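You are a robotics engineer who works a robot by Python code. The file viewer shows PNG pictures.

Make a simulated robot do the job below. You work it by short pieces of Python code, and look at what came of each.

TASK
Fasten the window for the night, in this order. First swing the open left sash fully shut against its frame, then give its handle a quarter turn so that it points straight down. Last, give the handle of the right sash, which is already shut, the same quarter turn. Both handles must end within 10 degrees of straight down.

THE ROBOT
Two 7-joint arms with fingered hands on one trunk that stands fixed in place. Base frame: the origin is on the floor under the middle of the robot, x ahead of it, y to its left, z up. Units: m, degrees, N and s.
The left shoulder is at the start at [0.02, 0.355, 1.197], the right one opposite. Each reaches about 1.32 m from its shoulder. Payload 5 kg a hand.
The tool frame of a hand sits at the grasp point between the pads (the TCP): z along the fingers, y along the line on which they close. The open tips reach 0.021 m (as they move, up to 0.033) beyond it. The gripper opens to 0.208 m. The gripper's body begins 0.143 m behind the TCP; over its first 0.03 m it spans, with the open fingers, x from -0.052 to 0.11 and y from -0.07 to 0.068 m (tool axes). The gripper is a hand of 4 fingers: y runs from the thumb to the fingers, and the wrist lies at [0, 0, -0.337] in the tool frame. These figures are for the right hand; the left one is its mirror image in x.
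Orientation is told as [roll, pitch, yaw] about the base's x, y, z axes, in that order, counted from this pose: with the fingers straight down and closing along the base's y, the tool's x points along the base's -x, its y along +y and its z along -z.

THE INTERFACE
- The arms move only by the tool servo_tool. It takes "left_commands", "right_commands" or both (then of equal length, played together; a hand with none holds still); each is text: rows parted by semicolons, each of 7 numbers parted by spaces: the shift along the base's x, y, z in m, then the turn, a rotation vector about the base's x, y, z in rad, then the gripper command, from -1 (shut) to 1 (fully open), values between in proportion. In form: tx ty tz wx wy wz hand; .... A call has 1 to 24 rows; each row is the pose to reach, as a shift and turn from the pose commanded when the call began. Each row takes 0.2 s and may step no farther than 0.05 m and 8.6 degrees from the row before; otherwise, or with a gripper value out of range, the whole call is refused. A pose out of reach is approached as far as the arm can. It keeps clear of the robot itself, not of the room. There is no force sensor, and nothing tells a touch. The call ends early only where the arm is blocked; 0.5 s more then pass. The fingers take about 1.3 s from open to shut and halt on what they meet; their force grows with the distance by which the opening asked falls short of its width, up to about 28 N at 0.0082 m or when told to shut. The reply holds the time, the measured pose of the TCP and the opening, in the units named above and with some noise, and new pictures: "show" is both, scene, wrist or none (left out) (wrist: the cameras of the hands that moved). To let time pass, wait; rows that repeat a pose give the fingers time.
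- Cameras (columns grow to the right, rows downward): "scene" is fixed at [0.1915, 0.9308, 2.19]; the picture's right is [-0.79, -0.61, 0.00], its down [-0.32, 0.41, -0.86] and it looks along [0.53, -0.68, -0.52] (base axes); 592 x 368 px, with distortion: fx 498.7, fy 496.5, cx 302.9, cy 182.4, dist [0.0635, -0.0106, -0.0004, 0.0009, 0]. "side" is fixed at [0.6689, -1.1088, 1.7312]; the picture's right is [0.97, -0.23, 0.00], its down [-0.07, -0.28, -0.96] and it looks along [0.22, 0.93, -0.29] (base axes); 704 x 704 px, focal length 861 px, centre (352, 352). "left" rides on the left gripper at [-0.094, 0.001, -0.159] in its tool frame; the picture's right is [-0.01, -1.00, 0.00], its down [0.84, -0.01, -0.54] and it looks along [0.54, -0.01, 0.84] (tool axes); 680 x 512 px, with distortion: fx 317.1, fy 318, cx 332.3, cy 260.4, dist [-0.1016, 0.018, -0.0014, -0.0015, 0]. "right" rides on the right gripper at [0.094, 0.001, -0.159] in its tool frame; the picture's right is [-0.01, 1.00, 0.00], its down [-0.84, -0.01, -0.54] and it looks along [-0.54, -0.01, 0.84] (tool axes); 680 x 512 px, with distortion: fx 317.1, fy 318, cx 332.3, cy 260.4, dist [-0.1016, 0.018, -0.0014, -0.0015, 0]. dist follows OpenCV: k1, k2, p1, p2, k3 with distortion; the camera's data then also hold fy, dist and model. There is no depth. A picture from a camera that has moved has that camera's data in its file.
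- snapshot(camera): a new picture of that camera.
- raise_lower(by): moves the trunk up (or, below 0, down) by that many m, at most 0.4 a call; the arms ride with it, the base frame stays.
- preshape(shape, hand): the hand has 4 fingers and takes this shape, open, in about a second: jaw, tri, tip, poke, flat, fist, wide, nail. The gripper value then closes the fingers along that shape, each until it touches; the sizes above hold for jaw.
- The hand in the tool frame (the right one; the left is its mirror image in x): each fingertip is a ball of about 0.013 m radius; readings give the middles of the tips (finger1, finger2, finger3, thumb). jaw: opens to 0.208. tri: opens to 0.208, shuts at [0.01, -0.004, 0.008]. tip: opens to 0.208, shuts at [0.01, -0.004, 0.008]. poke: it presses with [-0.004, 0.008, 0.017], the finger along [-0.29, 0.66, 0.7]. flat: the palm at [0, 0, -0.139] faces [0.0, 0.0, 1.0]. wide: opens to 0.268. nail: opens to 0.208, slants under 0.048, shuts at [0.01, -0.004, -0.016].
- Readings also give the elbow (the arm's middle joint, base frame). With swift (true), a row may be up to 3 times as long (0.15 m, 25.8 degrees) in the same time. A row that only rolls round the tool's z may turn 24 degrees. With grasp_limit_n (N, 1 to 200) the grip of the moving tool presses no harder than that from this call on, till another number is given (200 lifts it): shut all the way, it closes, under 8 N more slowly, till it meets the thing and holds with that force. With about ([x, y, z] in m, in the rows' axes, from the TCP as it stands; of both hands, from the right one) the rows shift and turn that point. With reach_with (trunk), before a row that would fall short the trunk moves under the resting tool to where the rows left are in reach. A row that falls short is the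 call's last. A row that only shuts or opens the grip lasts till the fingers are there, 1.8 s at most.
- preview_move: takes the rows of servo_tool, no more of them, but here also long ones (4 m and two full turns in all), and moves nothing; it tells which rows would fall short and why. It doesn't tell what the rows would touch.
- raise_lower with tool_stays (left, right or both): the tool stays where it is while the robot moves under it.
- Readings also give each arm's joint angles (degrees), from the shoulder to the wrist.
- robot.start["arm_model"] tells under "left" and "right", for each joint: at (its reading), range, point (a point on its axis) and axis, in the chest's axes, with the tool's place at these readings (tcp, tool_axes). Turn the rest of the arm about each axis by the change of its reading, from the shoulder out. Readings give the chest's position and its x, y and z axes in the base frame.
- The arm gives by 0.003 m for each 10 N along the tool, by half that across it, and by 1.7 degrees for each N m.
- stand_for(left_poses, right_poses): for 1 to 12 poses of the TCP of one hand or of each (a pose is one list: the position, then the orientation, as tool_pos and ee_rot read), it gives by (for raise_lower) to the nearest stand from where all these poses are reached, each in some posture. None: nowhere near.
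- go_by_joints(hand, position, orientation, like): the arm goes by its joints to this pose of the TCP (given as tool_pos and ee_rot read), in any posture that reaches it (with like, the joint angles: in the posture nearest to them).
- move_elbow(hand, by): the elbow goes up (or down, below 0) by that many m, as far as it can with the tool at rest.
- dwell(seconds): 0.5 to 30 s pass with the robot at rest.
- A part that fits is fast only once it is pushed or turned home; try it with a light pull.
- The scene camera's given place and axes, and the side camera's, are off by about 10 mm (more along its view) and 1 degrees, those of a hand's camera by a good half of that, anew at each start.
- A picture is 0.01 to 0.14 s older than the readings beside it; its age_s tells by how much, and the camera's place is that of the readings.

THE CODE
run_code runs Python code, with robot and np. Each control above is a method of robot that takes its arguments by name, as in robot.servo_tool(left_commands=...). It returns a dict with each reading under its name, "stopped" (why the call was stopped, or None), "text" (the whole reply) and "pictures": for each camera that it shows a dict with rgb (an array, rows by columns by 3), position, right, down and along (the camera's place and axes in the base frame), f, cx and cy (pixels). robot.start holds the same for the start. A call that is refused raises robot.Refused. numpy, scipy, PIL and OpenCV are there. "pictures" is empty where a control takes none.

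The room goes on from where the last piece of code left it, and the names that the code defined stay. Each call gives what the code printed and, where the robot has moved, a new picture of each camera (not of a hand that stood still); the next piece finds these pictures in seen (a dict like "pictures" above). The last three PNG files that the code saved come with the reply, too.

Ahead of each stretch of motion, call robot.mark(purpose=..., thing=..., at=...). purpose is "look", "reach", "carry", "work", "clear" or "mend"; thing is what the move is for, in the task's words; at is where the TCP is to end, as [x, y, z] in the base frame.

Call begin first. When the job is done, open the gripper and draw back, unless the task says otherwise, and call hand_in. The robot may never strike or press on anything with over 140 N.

Request:
begin()

```text
The code runs in /workdir/runs/start0.
time_s: 0.0
left_tool_pos: [0.4283, 0.187, 1.535]
left_ee_rot: [-0.1, 0.0, 0.0]
left_gripper_width: 0.2078
left_shape: jaw
left_fingertips: [[-0.0291, 0.117, 0.0076], [0.0289, 0.1171, 0.0081], [0.0289, -0.1166, 0.0081], [-0.0295, -0.1173, 0.008]]
left_joint angles: [159.6, 23.9, -107.4, 78.3, -29.5, 115.2, -31.3]
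left_elbow: [0.1949, 0.5304, 1.6449]
right_tool_pos: [0.5159, -0.2444, 1.535]
right_ee_rot: [0.0, -0.1, 0.0]
right_gripper_width: 0.2078
right_shape: jaw
right_fingertips: [[0.0287, 0.1167, 0.0086], [-0.0293, 0.1163, 0.0095], [-0.0291, -0.1162, 0.0092], [0.0288, -0.1174, 0.0077]]
right_joint angles: [159.6, 22.2, -119.3, 70.0, -31.9, 115.2, 134.1]
right_elbow: [0.2074, -0.5198, 1.6445]
trunk travel left (down, up): [-0.575, 0.046]
chest position: [0.0002, 0.0006, 1.1974]
chest axes: [[1.0, 0.0, -0.0008], [0.0, 1.0, 0.0], [0.0008, 0.0, 1.0]]
at 0 s; pictures: scene, right, left, side
```

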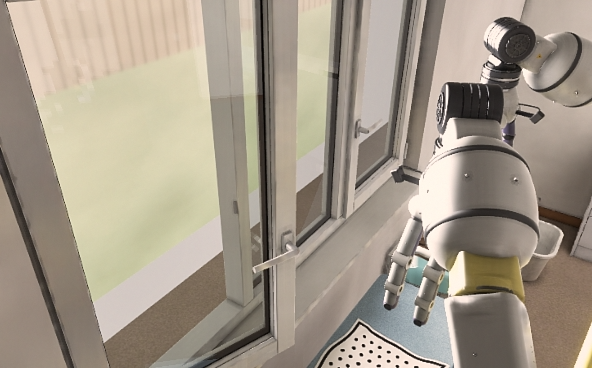

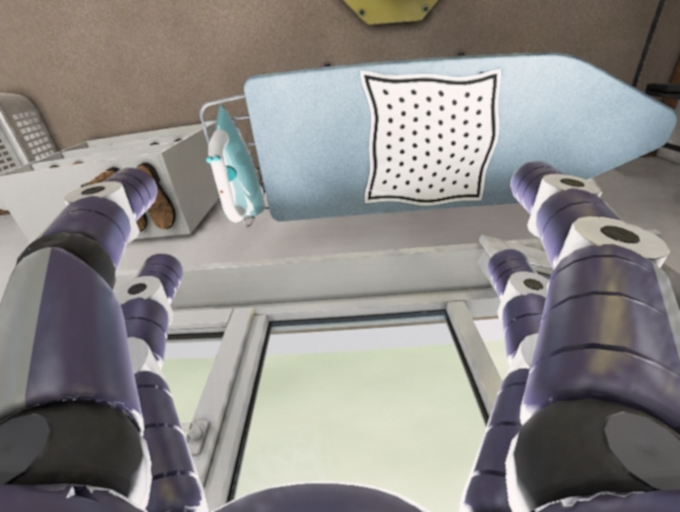

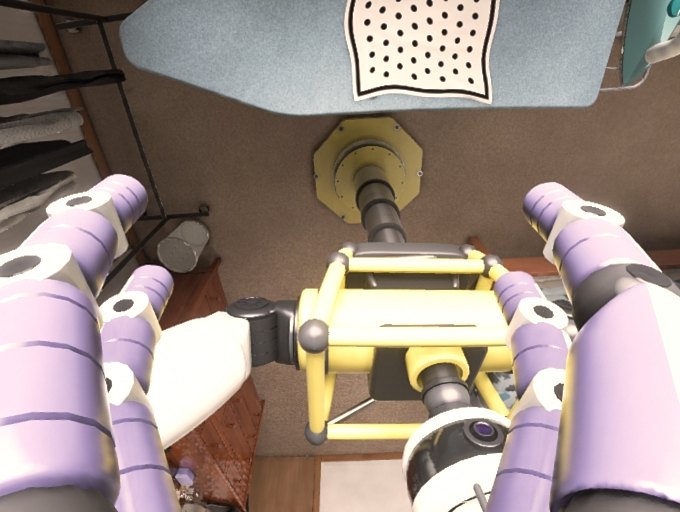

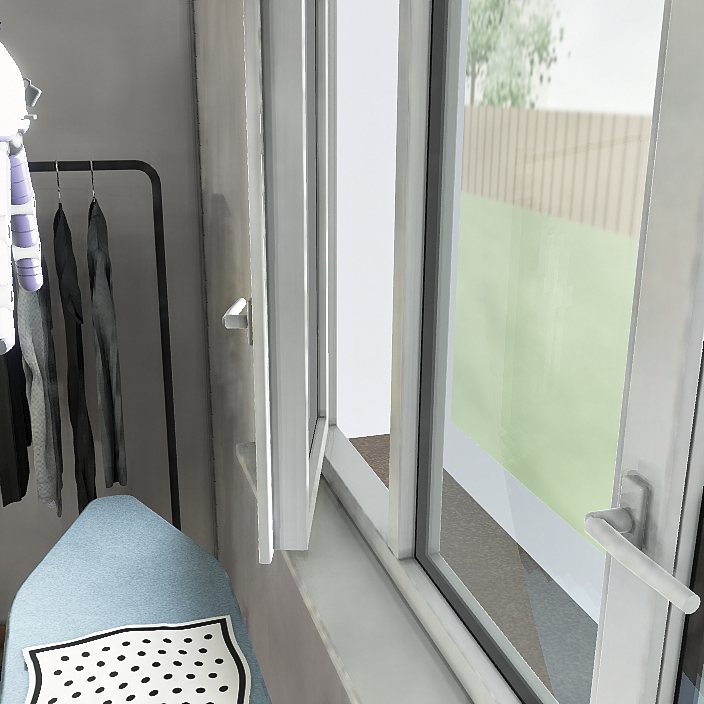

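```python
from PIL import Image
import cv2, json
S=robot.start
print(S.keys())
P0=S['pictures']
for k,v in P0.items():
    print(k,{kk:(vv if kk!='rgb' else vv.shape) for kk,vv in v.items()})
    Image.fromarray(v['rgb']).save(f'{k}0.png')
print(S['arm_model'])
def crop(img,box,s,name):
    im=Image.fromarray(img).crop(box); im=im.resize((im.width*s,im.height*s),Image.BICUBIC); im.save(name)
crop(P0['scene']['rgb'],(0,0,592,368),3,'a.png')
crop(P0['side']['rgb'],(0,0,704,704),2,'b.png')
crop(P0['right']['rgb'],(0,0,680,512),2,'c.png')
```

```text
dict_keys(['stopped', 'text', 'time_s', 'left_tool_pos', 'left_ee_rot', 'left_gripper_width', 'left_shape', 'left_fingertips', 'left_joint angles', 'left_elbow', 'right_tool_pos', 'right_ee_rot', 'right_gripper_width', 'right_shape', 'right_fingertips', 'right_joint angles', 'right_elbow', 'trunk travel left (down, up)', 'chest position', 'chest axes', 'pictures', 'arm_model'])
scene {'position': array([0.1915, 0.9308, 2.19  ]), 'right': array([-0.7891, -0.6143,  0.    ]), 'down': array([-0.3182,  0.4087, -0.8554]), 'along': array([ 0.5254, -0.675 , -0.518 ]), 'f': 498.7, 'cx': 302.9, 'cy': 182.4, 'fy': 496.5, 'dist': array([ 0.0635, -0.0106, -0.0004,  0.0009,  0.    ]), 'model': 'radial', 'age_s': 0.077, 'rgb': (368, 592, 3)}
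right {'position': array([ 0.4224, -0.2428,  1.6959]), 'right': array([ 0.0155,  0.9999, -0.    ]), 'down': array([ 0.8426, -0.0131,  0.5384]), 'along': array([ 0.5384, -0.0084, -0.8427]), 'f': 317.1, 'cx': 332.3, 'cy': 260.4, 'fy': 318.0, 'dist': array([-0.1016,  0.018 , -0.0014, -0.0015,  0.    ]), 'model': 'radial', 'age_s': 0.069, 'rgb': (512, 680, 3)}
left {'position': array([0.5241, 0.1886, 1.6956]), 'right': array([ 0.0155, -0.9999,  0.0022]), 'down': array([-0.8426, -0.0119,  0.5383]), 'along': array([-0.5383, -0.0102, -0.8427]), 'f': 317.1, 'cx': 332.3, 'cy': 260.4, 'fy': 318.0, 'dist': array([-0.1016,  0.018 , -0.0014, -0.0015,  0.    ]), 'model': 'radial', 'age_s': 0.077, 'rgb': (512, 680, 3)}
side {'position': array([ 0.6689, -1.1088,  1.7312]), 'right': array([ 0.9741, -0.2263,  0.    ]), 'down': array([-0.0653, -0.2811, -0.9574]), 'along': array([ 0.2167,  0.9326, -0.2886]), 'f': 861.4, 'cx': 352.0, 'cy': 352.0, 'age_s': 0.08, 'rgb': (704, 704, 3)}
{'left': {'at': [159.6, 23.86, -107.38, 78.31, -29.5, 115.16, -31.34], 'range': [[-66.0, 170.0], [-23.0, 147.0], [-147.0, 147.0], [2.0, 144.0], [-164.0, 164.0], [-115.0, 115.0], [-172.0, 172.0]], 'point': [[0.02, 0.2686, 0.0], [0.02, 0.3553, 0.0], [0.0688, 0.4172, 0.131], [0.1979, 0.5291, 0.4464], [0.2772, 0.434, 0.5398], [0.4277, 0.1869, 0.6761], [0.4277, 0.1868, 0.6211]], 'axis': [[0.0, -1.0, 0.0], [-0.9373, 0.0, 0.3486], [-0.3188, -0.4046, -0.8571], [0.8524, 0.2731, -0.4459], [-0.4705, 0.7726, -0.4262], [0.8542, 0.5199, -0.0005], [-0.0002, 0.0012, 1.0]], 'slides': [False, False, False, False, False, False, False], 'tcp': [0.4277, 0.1865, 0.339], 'tool_axes': [[-1.0, 0.0002, -0.0002], [0.0002, 1.0, -0.0012], [0.0002, -0.0012, -1.0]]}, 'right': {'at': [159.58, 22.16, -119.3, 70.02, -31.87, 115.16, 134.13], 'range':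 [[-66.0, 170.0], [-23.0, 147.0], [-147.0, 147.0], [2.0, 144.0], [-164.0, 164.0], [-115.0, 115.0], [-172.0, 172.0]], 'point': [[0.02, -0.2686, 0.0], [0.02, -0.3553, 0.0], [0.0694, -0.413, 0.1327], [0.206, -0.5175, 0.4474], [0.3077, -0.4461, 0.5401], [0.5154, -0.2445, 0.6763], [0.5154, -0.2445, 0.6213]], 'axis': [[0.0, -1.0, 0.0], [0.9372, 0.0, -0.3489], [0.3231, -0.3772, 0.8679], [-0.7529, 0.4532, 0.4772], [0.6493, 0.6302, 0.4258], [-0.6963, 0.7177, -0.0005], [0.0009, 0.0001, -1.0]], 'slides': [False, False, False, False, False, False, False], 'tcp': [0.5157, -0.2445, 0.3391], 'tool_axes': [[-1.0, -0.0001, -0.0009], [-0.0001, 1.0, 0.0001], [0.0009, 0.0001, -1.0]]}}
at 0 s; pictures: a.png, b.png, c.png
```

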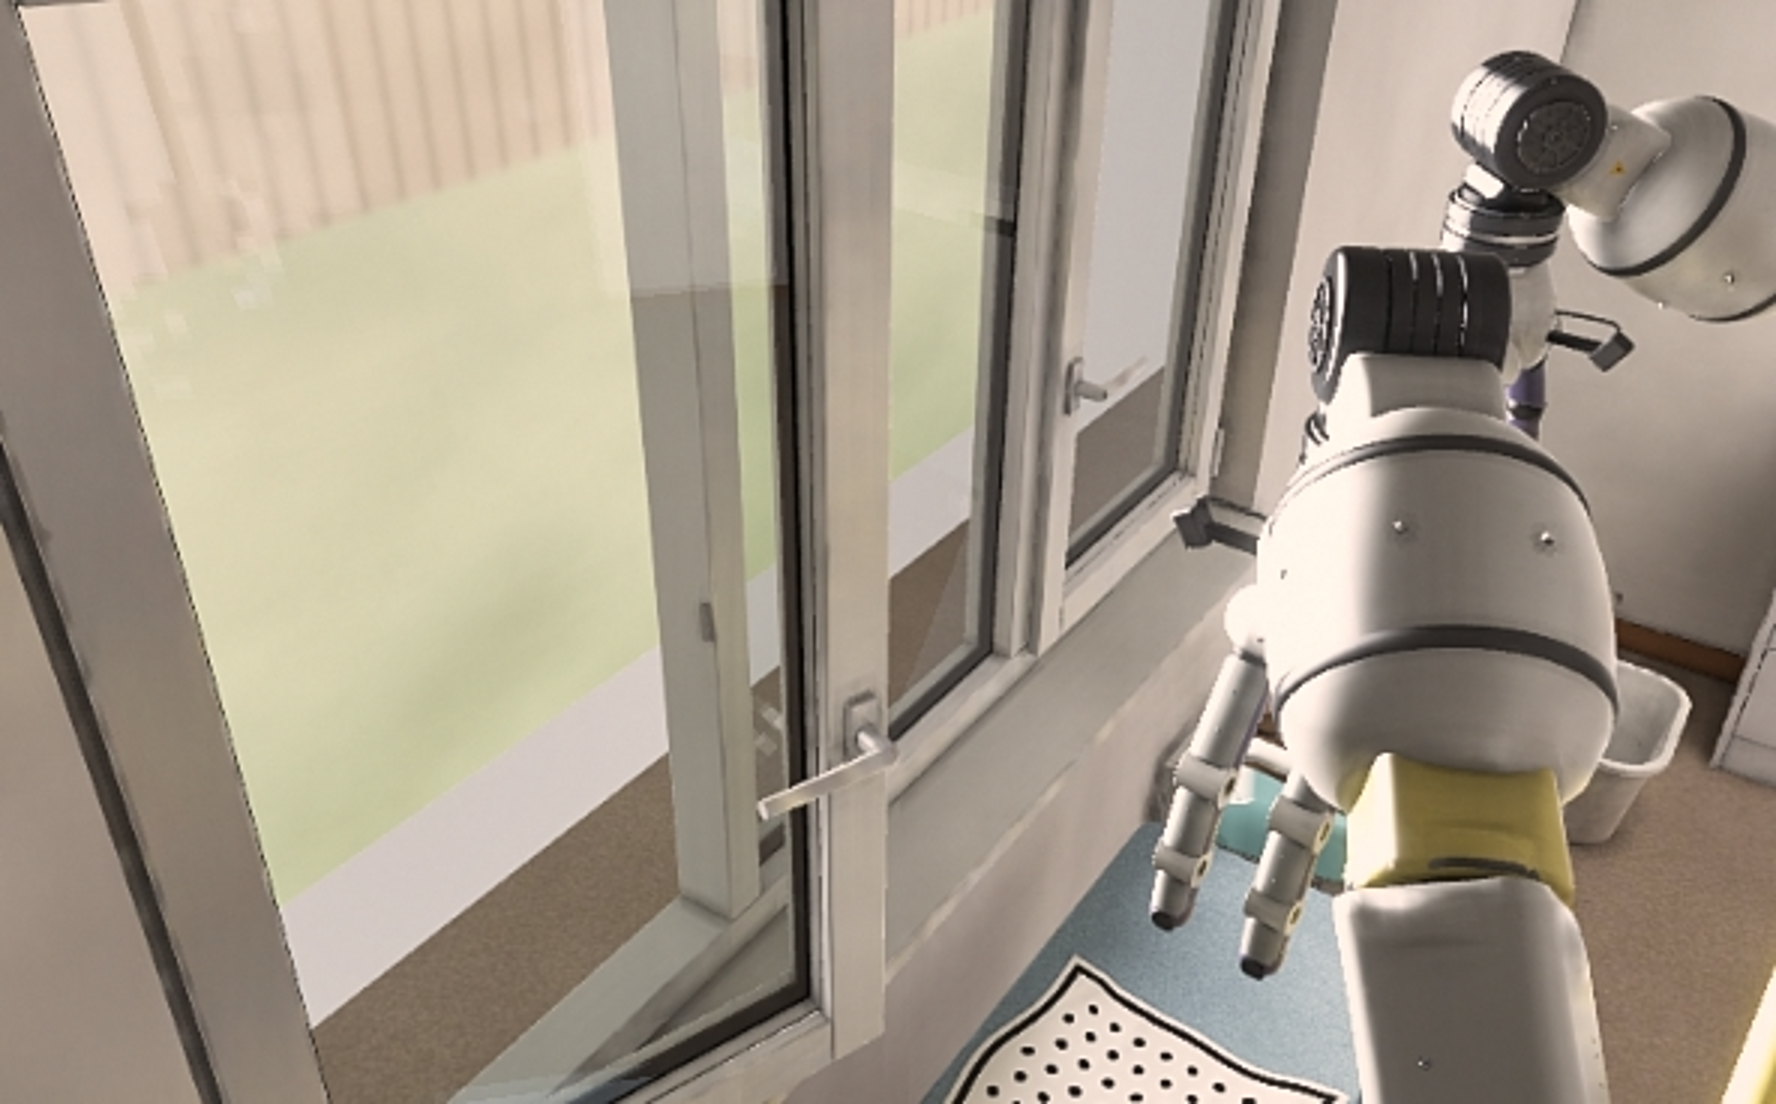

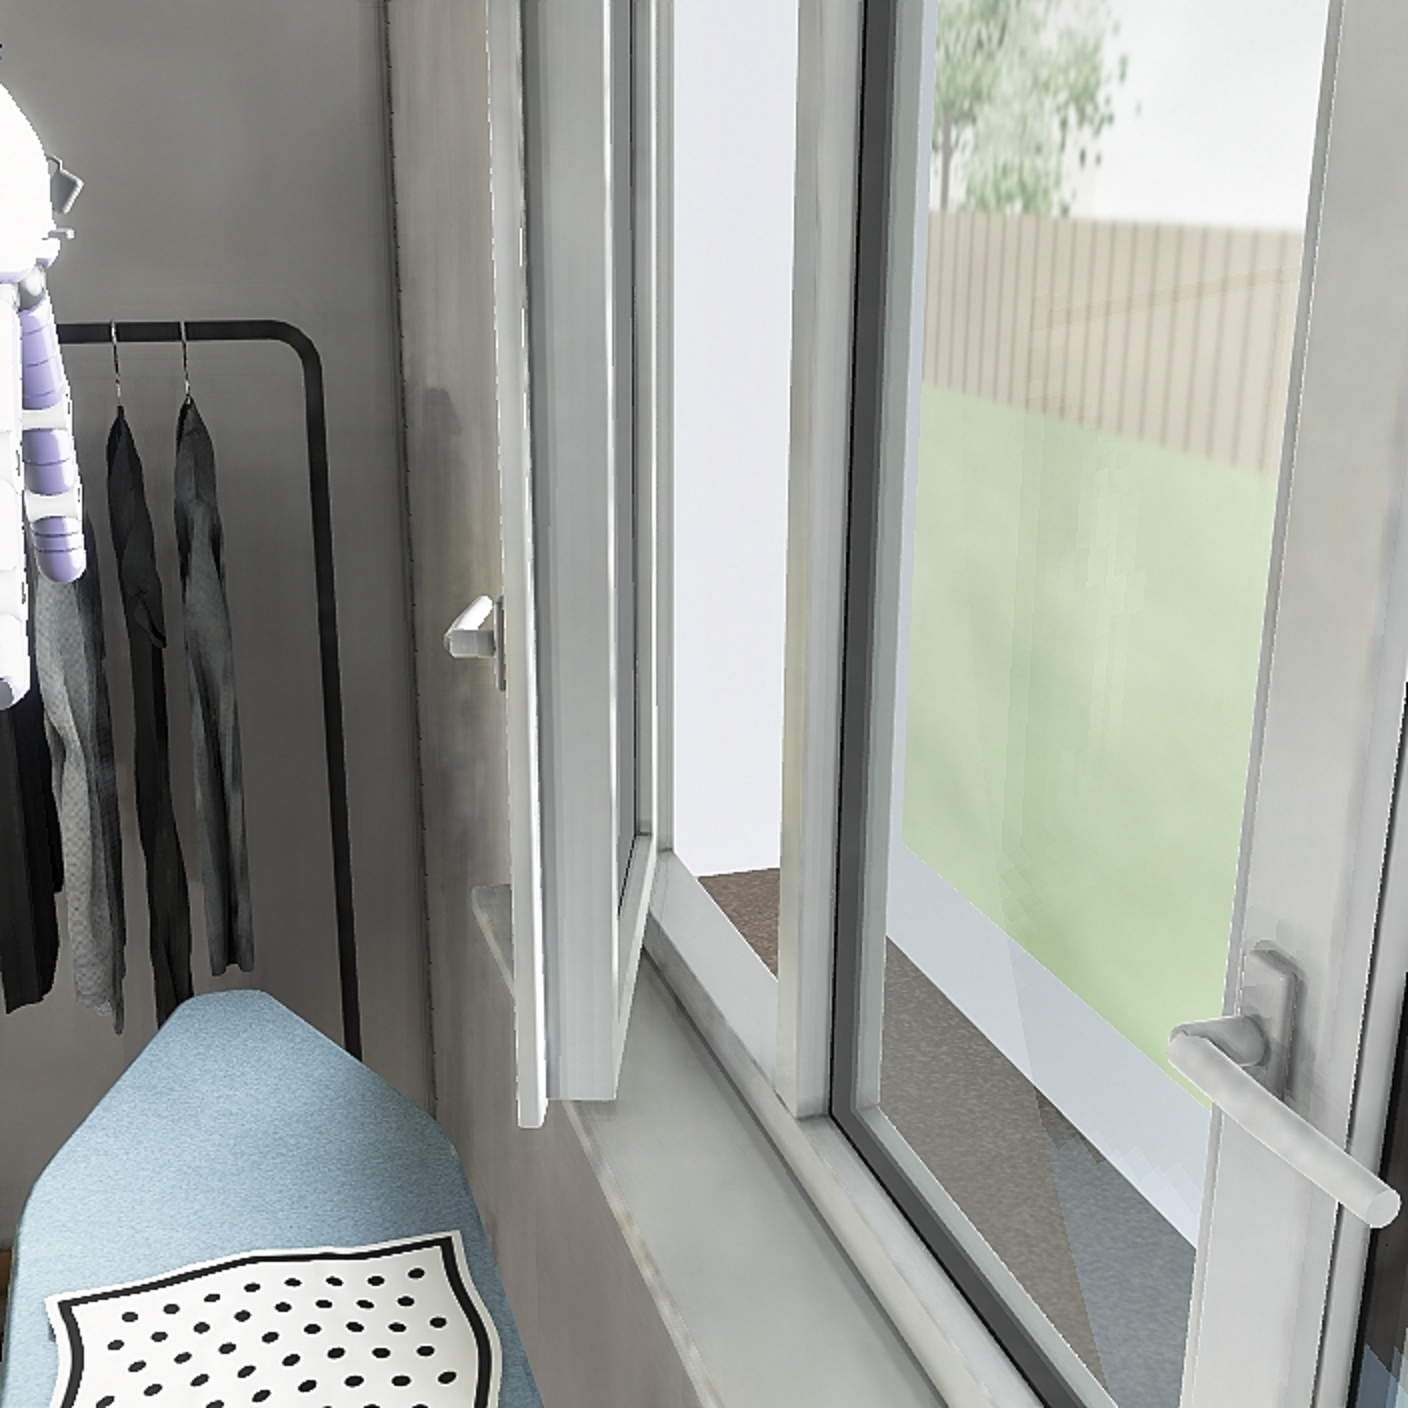

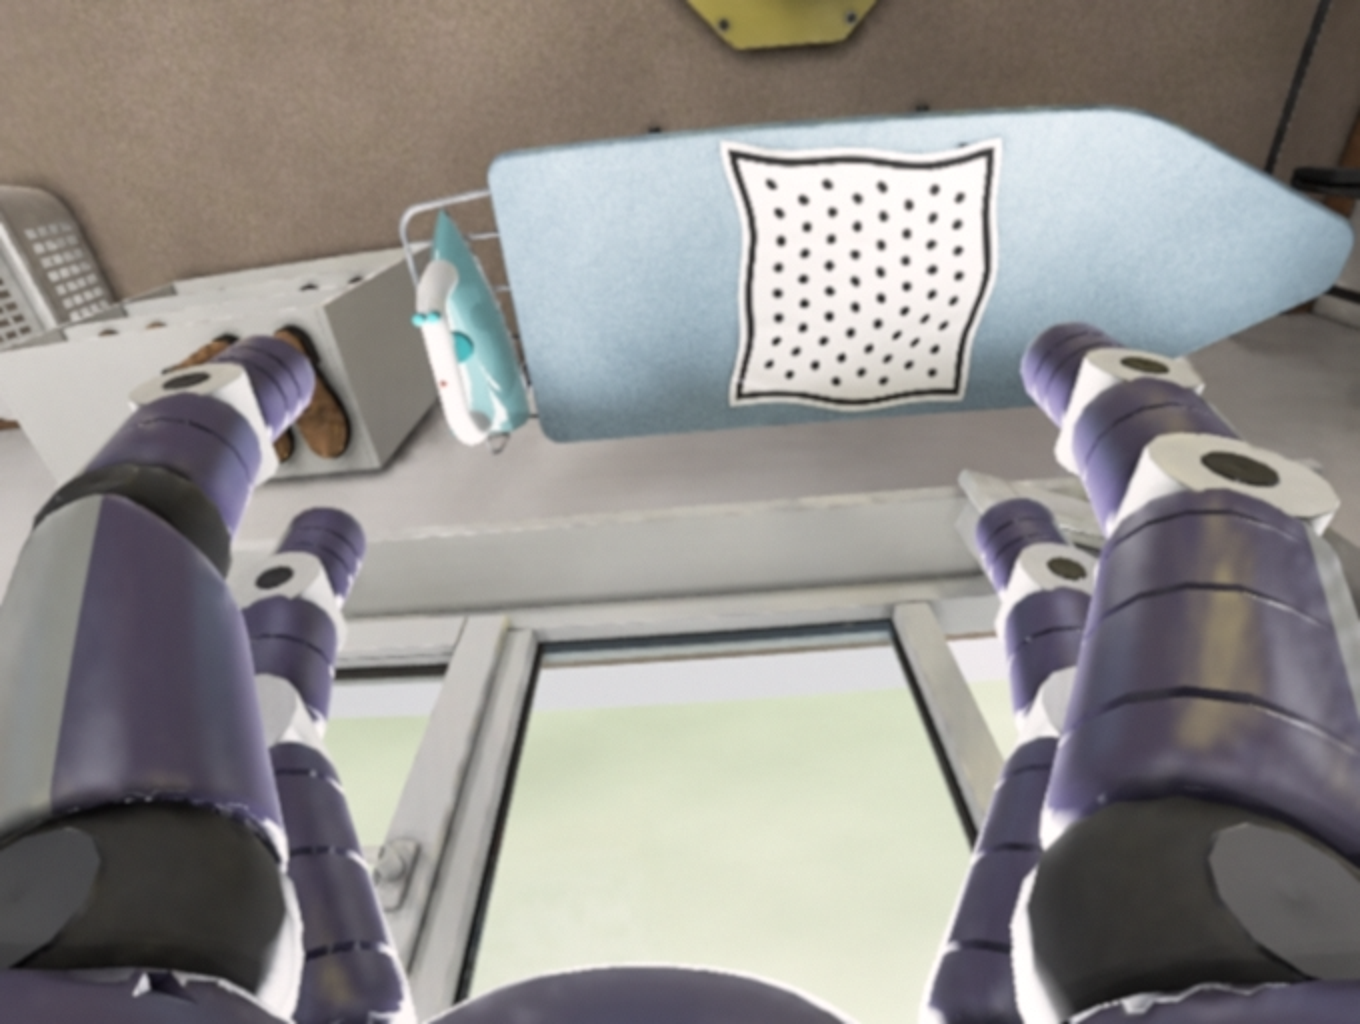

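```python
from PIL import ImageDraw
def zoom(img,box,s,grid=10):
    im=Image.fromarray(img).crop(box); im=im.resize((im.width*s,im.height*s),Image.BICUBIC)
    d=ImageDraw.Draw(im)
    for x in range((box[0]//grid+1)*grid,box[2],grid):
        X=(x-box[0]+0.5)*s; d.line([(X,0),(X,8)],fill=(255,0,0)); d.text((X+2,8),str(x),fill=(255,0,0))
    for y in range((box[1]//grid+1)*grid,box[3],grid):
        Y=(y-box[1]+0.5)*s; d.line([(0,Y),(8,Y)],fill=(255,0,0)); d.text((10,Y-5),str(y),fill=(255,0,0))
    return im
def side_by(ims,name):
    W=sum(i.width for i in ims)+10*(len(ims)-1); H=max(i.height for i in ims)
    o=Image.new('RGB',(W,H)); x=0
    for i in ims: o.paste(i,(x,0)); x+=i.width+10
    o.save(name)
side_by([zoom(P0['scene']['rgb'],(240,215,310,285),10),zoom(P0['side']['rgb'],(205,280,275,350),10)],'a.png')
side_by([zoom(P0['scene']['rgb'],(335,100,405,160),10),zoom(P0['side']['rgb'],(570,460,704,630),5)],'b.png')
side_by([zoom(P0['scene']['rgb'],(210,280,320,368),7),zoom(P0['side']['rgb'],(240,400,440,590),4)],'c.png')
```

```text
at 0 s; pictures: a.png, b.png, c.png
```

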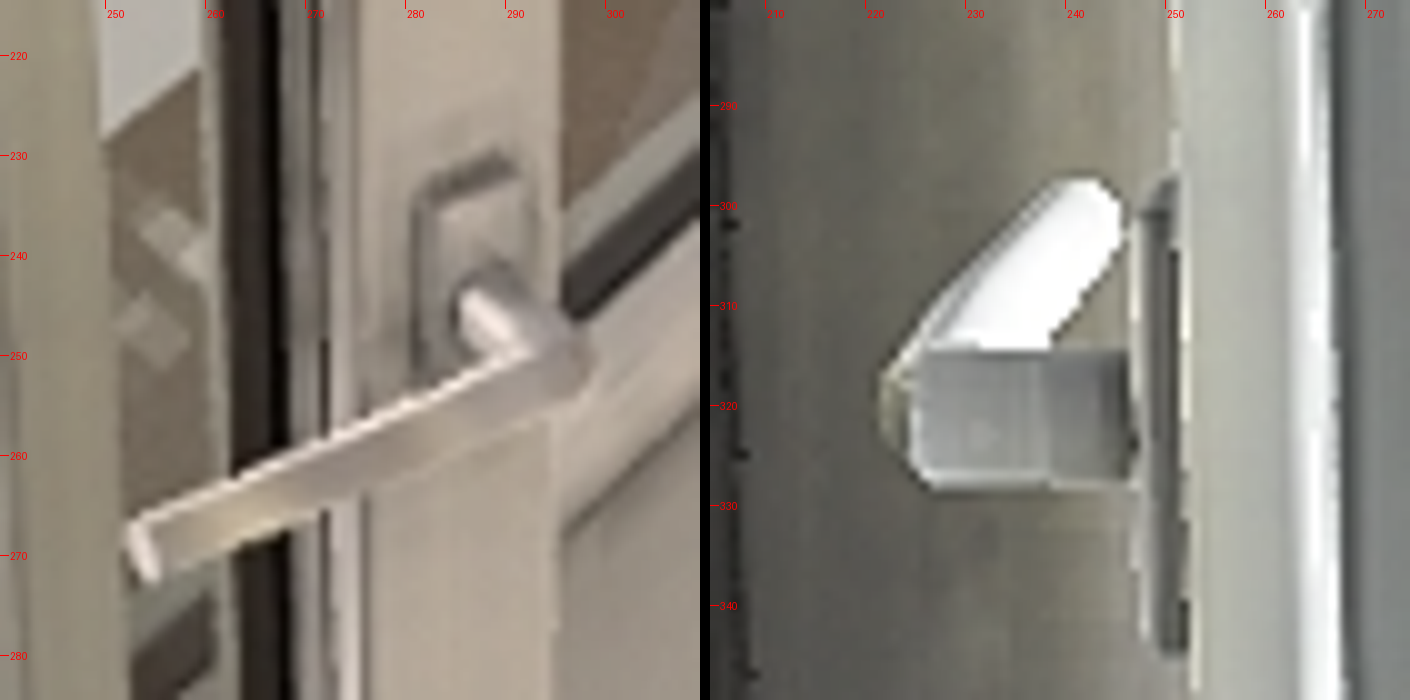

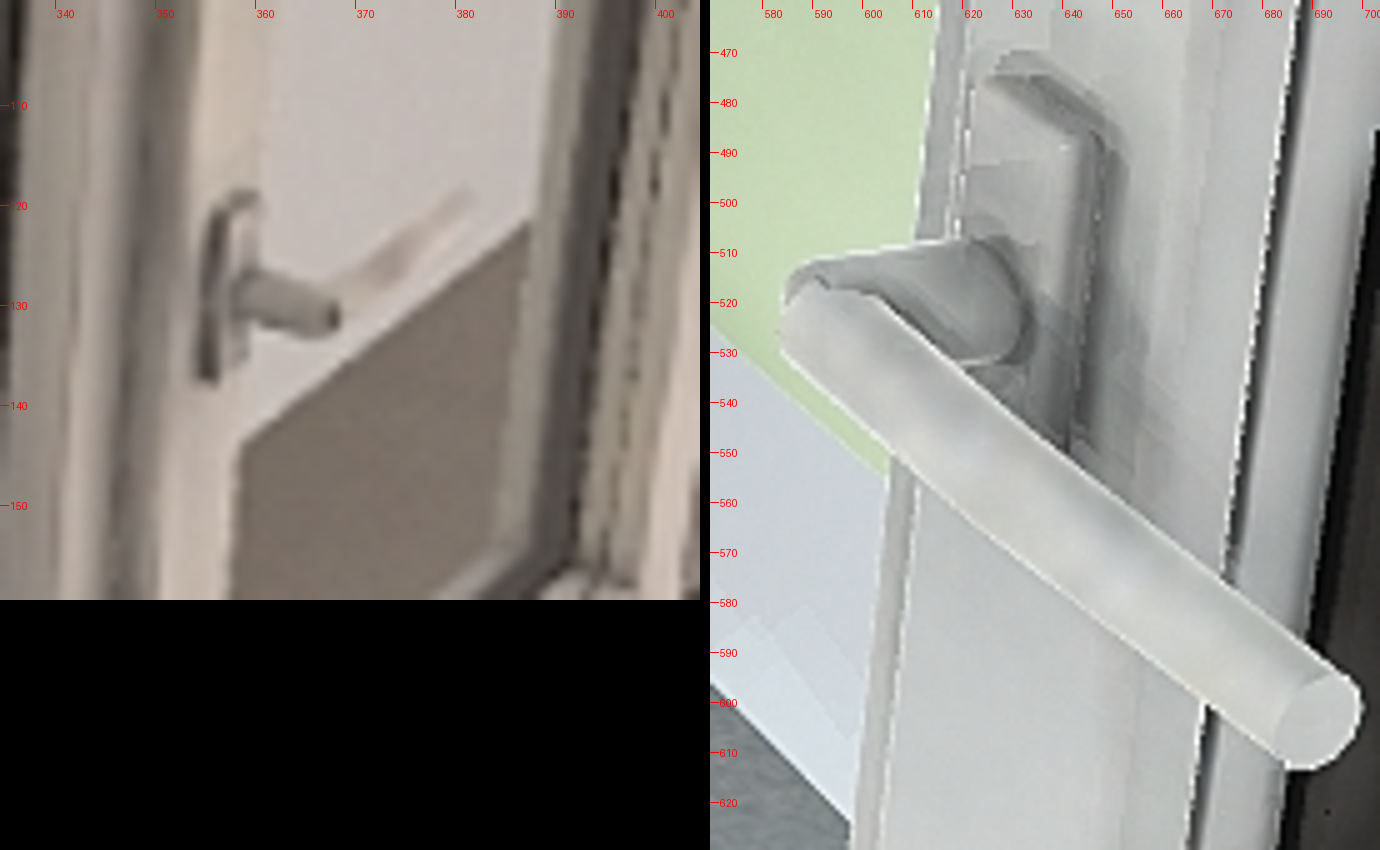

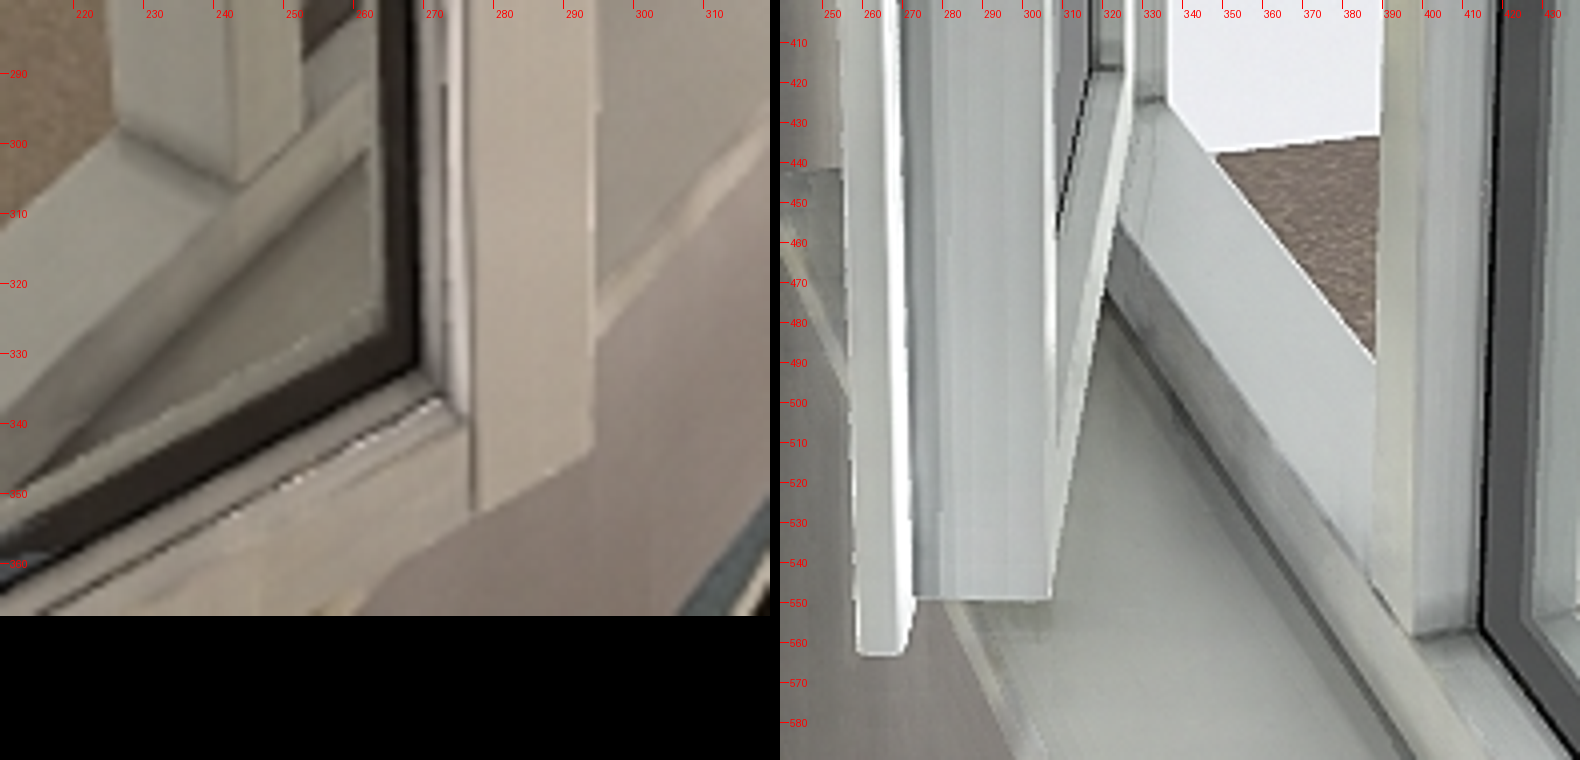

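```python
def Kd(c):
    K=np.array([[c['f'],0,c['cx']],[0,c.get('fy',c['f']),c['cy']],[0,0,1.]]); return K,np.array(c.get('dist',np.zeros(5)),float)
def Rc(c): return np.array([c['right'],c['down'],c['along']],float)
def ray(c,uv):
    K,d=Kd(c); n=cv2.undistortPointsIter(np.array([[uv]],float),K,d,None,None,(3,100,1e-10))[0,0]
    v=Rc(c).T@np.array([n[0],n[1],1]); return np.array(c['position'],float),v/np.linalg.norm(v)
def proj(c,p):
    K,d=Kd(c); q=(np.atleast_2d(p)-c['position'])@Rc(c).T
    return cv2.projectPoints(q.astype(float),np.zeros(3),np.zeros(3),K,d)[0][:,0].squeeze()
def tri(*obs):
    A=np.zeros((3,3));b=np.zeros(3);rs=[ray(c,uv) for c,uv in obs]
    for o,v in rs:
        M=np.eye(3)-np.outer(v,v);A+=M;b+=M@o
    p=np.linalg.solve(A,b)
    return p,[np.linalg.norm(np.cross(p-o,v)) for o,v in rs]
def onplane(c,uv,n,d):
    o,v=ray(c,uv);n=np.array(n,float);t=(d-n@o)/(n@v);return o+t*v
np.set_printoptions(precision=4,suppress=True)
sc,sd,rh,lh=P0['scene'],P0['side'],P0['right'],P0['left']
pts={
'L hub outer':((sc,(295.5,250.5)),(sd,(225,321))),
'L neck base':((sc,(287.5,244.5)),(sd,(246.5,321))),
'L tip':((sc,(253.8,269.5)),(sd,(241,302))),
'L plate top':((sc,(286.5,233.5)),(sd,(247.5,299))),
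'sash corner':((sc,(294.5,343)),(sd,(258.7,563))),
'mullion foot L':((sc,(243.5,306)),(sd,(386,544))),
'mullion foot R':((sc,(252.5,298)),(sd,(398,558))),
'R hub outer':((sc,(367.5,131)),(sd,(589,520))),
'R neck base':((sc,(358.5,128.5)),(sd,(624,520)),(rh,(197,434))),
'R tip':((sc,(381.5,119.5)),(sd,(691,604))),
'R plate top':((sc,(358.5,120)),(sd,(633,481))),
}
for k,o in pts.items():
    p,e=tri(*o); print(k,p,np.array(e))
for k,o in {'mullion foot R':((sd,(398,558)),(rh,(447,302))),'sash corner':((sd,(258.7,563)),(rh,(481,236)))}.items():
    print(k,tri(*o))
```

```text
L hub outer [0.7819 0.1835 1.4041] [0.0161 0.0161]
L neck base [0.8134 0.1773 1.4037] [0.0154 0.0154]
L tip [0.8167 0.2981 1.4047] [0.0142 0.0142]
L plate top [0.8156 0.1786 1.438 ] [0.0149 0.0149]
sash corner [0.8202 0.1377 1.0067] [0.0199 0.0199]
mullion foot L [1.0325 0.1336 1.0192] [0.0204 0.0204]
mullion foot R [1.0385 0.0877 1.0166] [0.0184 0.0184]
R hub outer [ 1.016  -0.5228  1.3979] [0.0115 0.0115]
R neck base [ 1.0483 -0.5229  1.387 ] [0.0231 0.0071 0.0175]
R tip [ 1.0295 -0.6472  1.3953] [0.0122 0.0122]
R plate top [ 1.0554 -0.5204  1.4299] [0.013 0.013]
mullion foot R (array([1.0182, 0.0811, 1.0048]), [np.float64(0.005770874288617072), np.float64(0.005770874288616892)])
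sash corner (array([0.8007, 0.1299, 1.0008]), [np.float64(0.001241009111426727), np.float64(0.0012410091114266795)])
at 0 s; pictures: none, as the robot has not moved
```

```python
from scipy.spatial.transform import Rotation as Rot
R0=np.diag([-1.,1,-1])
def Rtool(rpy): return Rot.from_euler('xyz',rpy,degrees=True).as_matrix()@R0
def tips(S,h): return np.array(S[h+'_tool_pos'])+np.array(S[h+'_fingertips'])@Rtool(S[h+'_ee_rot']).T
for h in ('left','right'):
    T=tips(S,h); print(h,T)
    for k in P0: print(k,proj(P0[k],T).round(1).tolist())
def mark(im,box,s,uvs,col=(0,255,0),r=4):
    d=ImageDraw.Draw(im)
    for u,v in np.atleast_2d(uvs):
        X=(u-box[0]+.5)*s;Y=(v-box[1]+.5)*s
        d.ellipse([X-r,Y-r,X+r,Y+r],outline=col)
    return im
TT=np.vstack([tips(S,'left'),tips(S,'right')])
b1=(300,250,470,368);b2=(0,220,80,380)
side_by([mark(zoom(sc['rgb'],b1,7),b1,7,proj(sc,TT)),mark(zoom(sd['rgb'],b2,6),b2,6,proj(sd,TT))],'a.png')
b=(0,590,280,704)
zoom(sd['rgb'],b,6).save('b.png')
b1=(345,55,515,215);b2=(335,0,510,115)
side_by([zoom(rh['rgb'],b1,5),zoom(lh['rgb'],b2,5)],'c.png')
```

```text
left [[0.4574 0.304  1.5272]
 [0.3994 0.3041 1.5267]
 [0.3994 0.0704 1.5271]
 [0.4578 0.0697 1.5272]]
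scene [[400.0, 307.1], [429.9, 322.6], [480.5, 254.8], [453.4, 243.6]]
right [[3111.2, -94.7], [8651.4, -1546.4], [1221.0, -69.7], [880.8, 143.8]]
left [[131.2, 198.4], [158.1, 279.2], [501.4, 283.4], [531.1, 203.5]]
side [[11.7, 230.3], [-28.5, 231.9], [-62.5, 259.2], [-13.8, 257.4]]
right [[ 0.4872 -0.1277  1.5263]
 [ 0.5452 -0.1281  1.5256]
 [ 0.545  -0.3606  1.5259]
 [ 0.4871 -0.3618  1.5272]]
scene [[475.6, 199.3], [452.6, 191.6], [487.7, 156.6], [509.2, 162.1]]
right [[530.7, 194.7], [503.6, 275.4], [162.3, 279.8], [130.6, 200.8]]
left [[853.6, 165.1], [1105.5, -1.8], [5683.4, -749.8], [2423.3, 53.1]]
side [[-15.7, 289.5], [40.6, 287.7], [9.9, 345.4], [-64.3, 348.6]]
at 0 s; pictures: a.png, b.png, c.png
```

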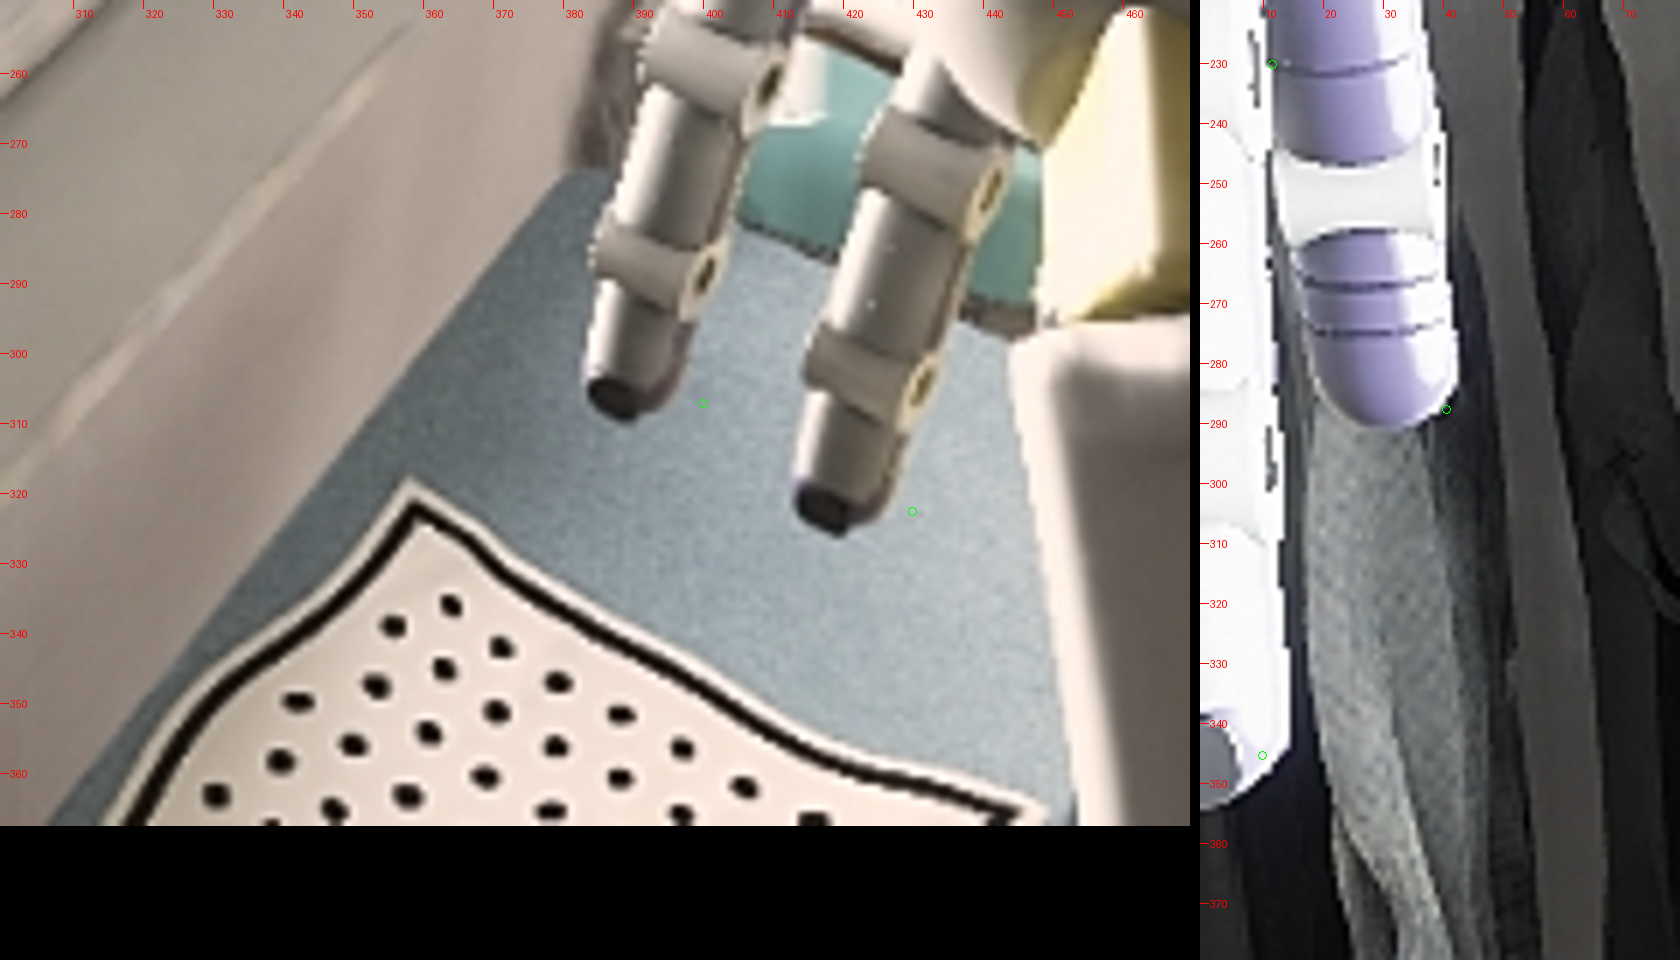

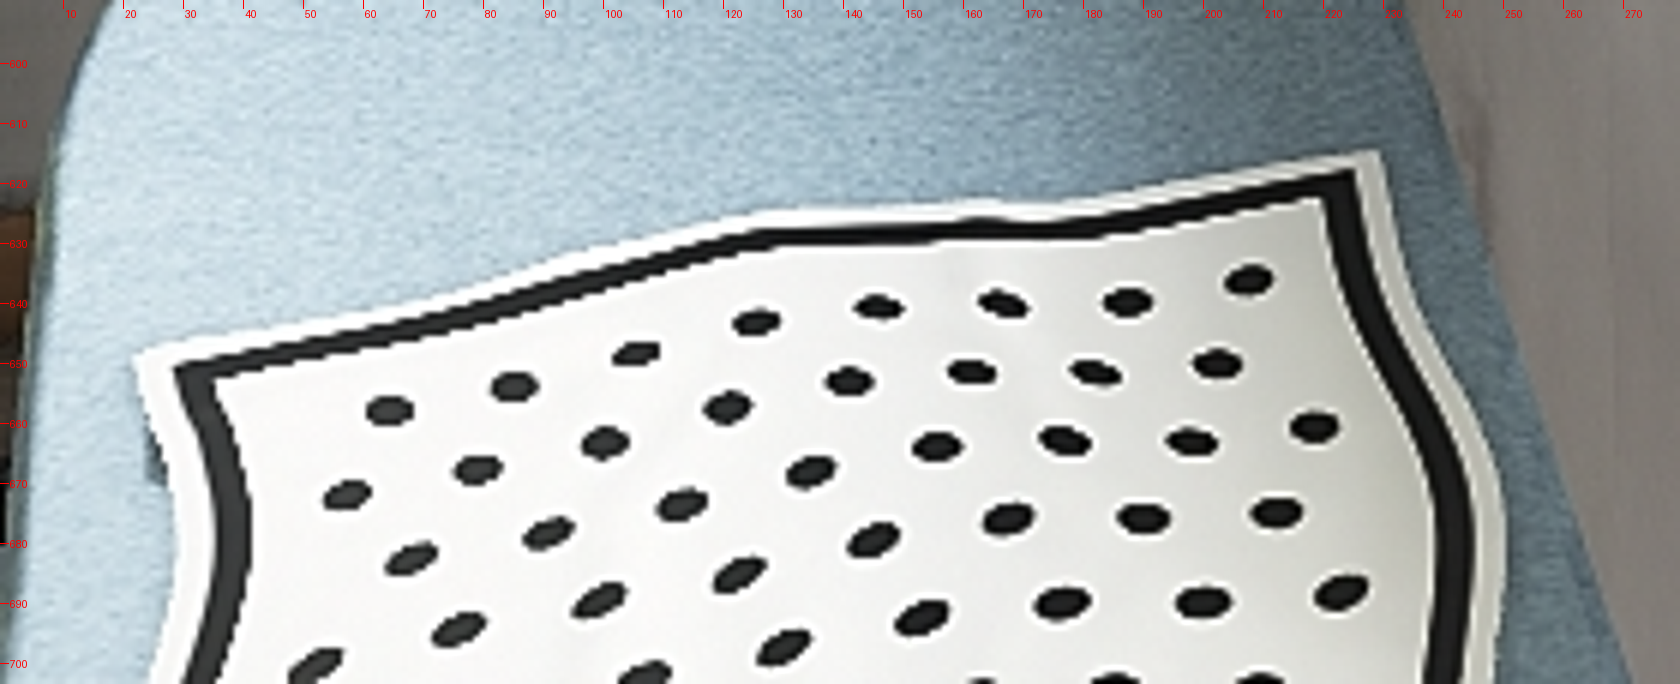

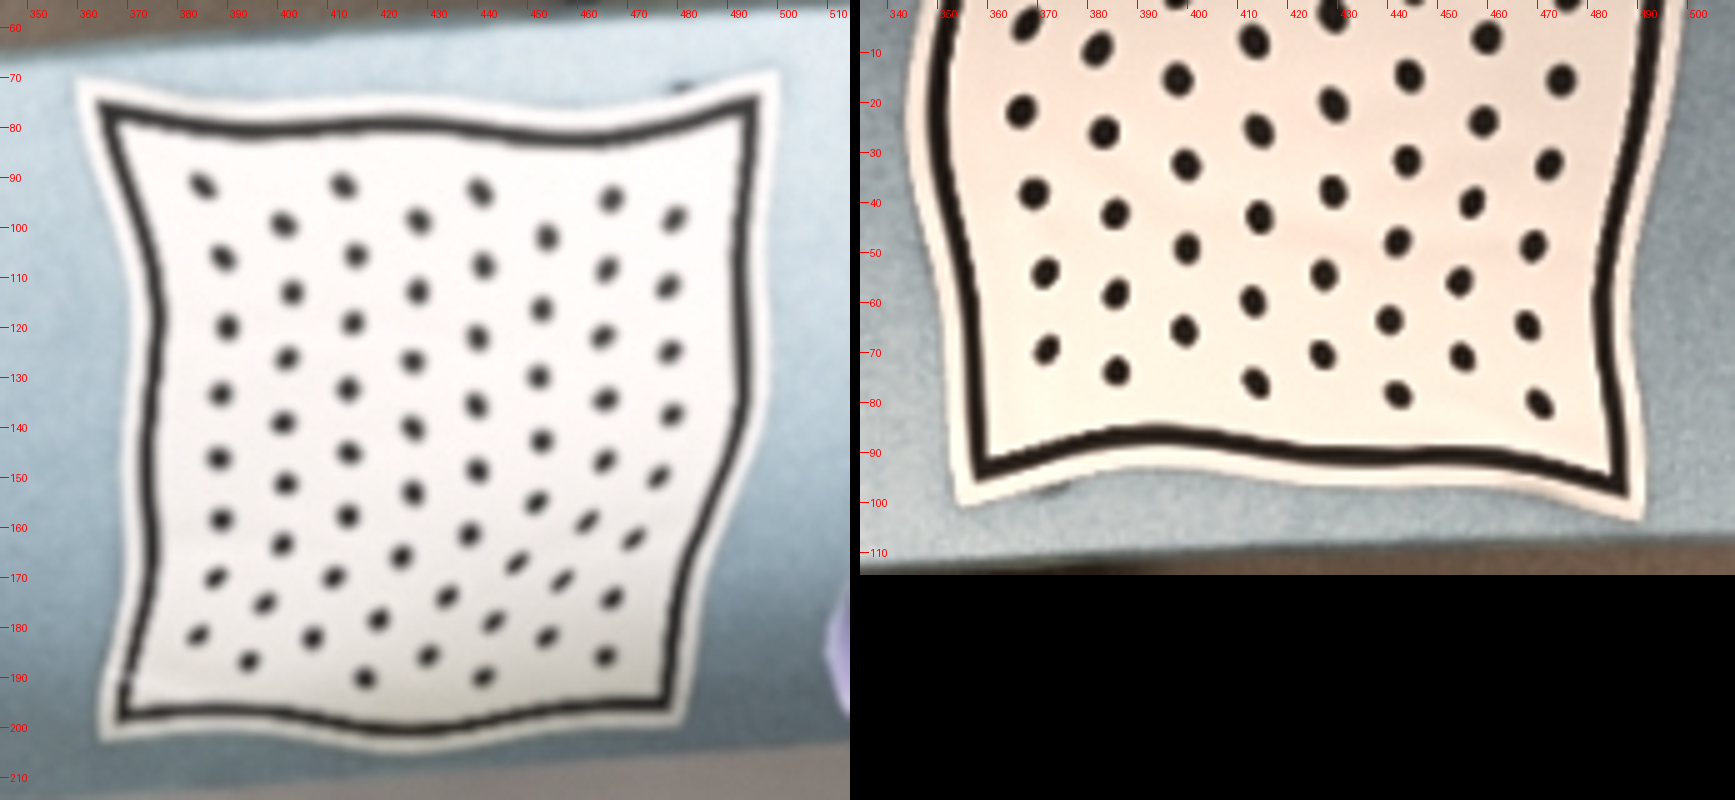

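```python
ims=[]
for c,h in ((rh,'right'),(lh,'left')):
    uv=proj(c,tips(S,h)); row=[]
    for u,v in uv:
        b=(int(u)-35,int(v)-35,int(u)+35,int(v)+35)
        row.append(mark(zoom(c['rgb'],b,6),b,6,[(u,v)]))
    ims.append(row)
o=Image.new('RGB',(4*430,2*430))
for j,row in enumerate(ims):
    for i,im in enumerate(row): o.paste(im,(i*430,j*430))
o.save('a.png')
lsd=cv2.createLineSegmentDetector(0)
segs={}
for k,s,nm in (('scene',3,'b.png'),('side',2,'c.png')):
    g=cv2.cvtColor(P0[k]['rgb'],cv2.COLOR_RGB2GRAY)
    L=lsd.detect(g)[0].reshape(-1,4); L=L[np.hypot(L[:,0]-L[:,2],L[:,1]-L[:,3])>(45 if k=='scene' else 90)]
    segs[k]=L
    im=Image.fromarray(P0[k]['rgb']).resize((g.shape[1]*s,g.shape[0]*s),Image.BICUBIC); d=ImageDraw.Draw(im)
    for i,l in enumerate(L):
        n=np.cross(ray(P0[k],l[:2])[1],ray(P0[k],l[2:])[1]); n/=np.linalg.norm(n)
        col=(255,0,0) if abs(n[2])<0.04 else (0,0,255)
        d.line(list((l+.5)*s),fill=col); d.text(((l[0]+l[2])/2*s,(l[1]+l[3])/2*s),str(i),fill=(0,0,0))
    im.save(nm)
```

```text
at 0 s; pictures: a.png, b.png, c.png
```

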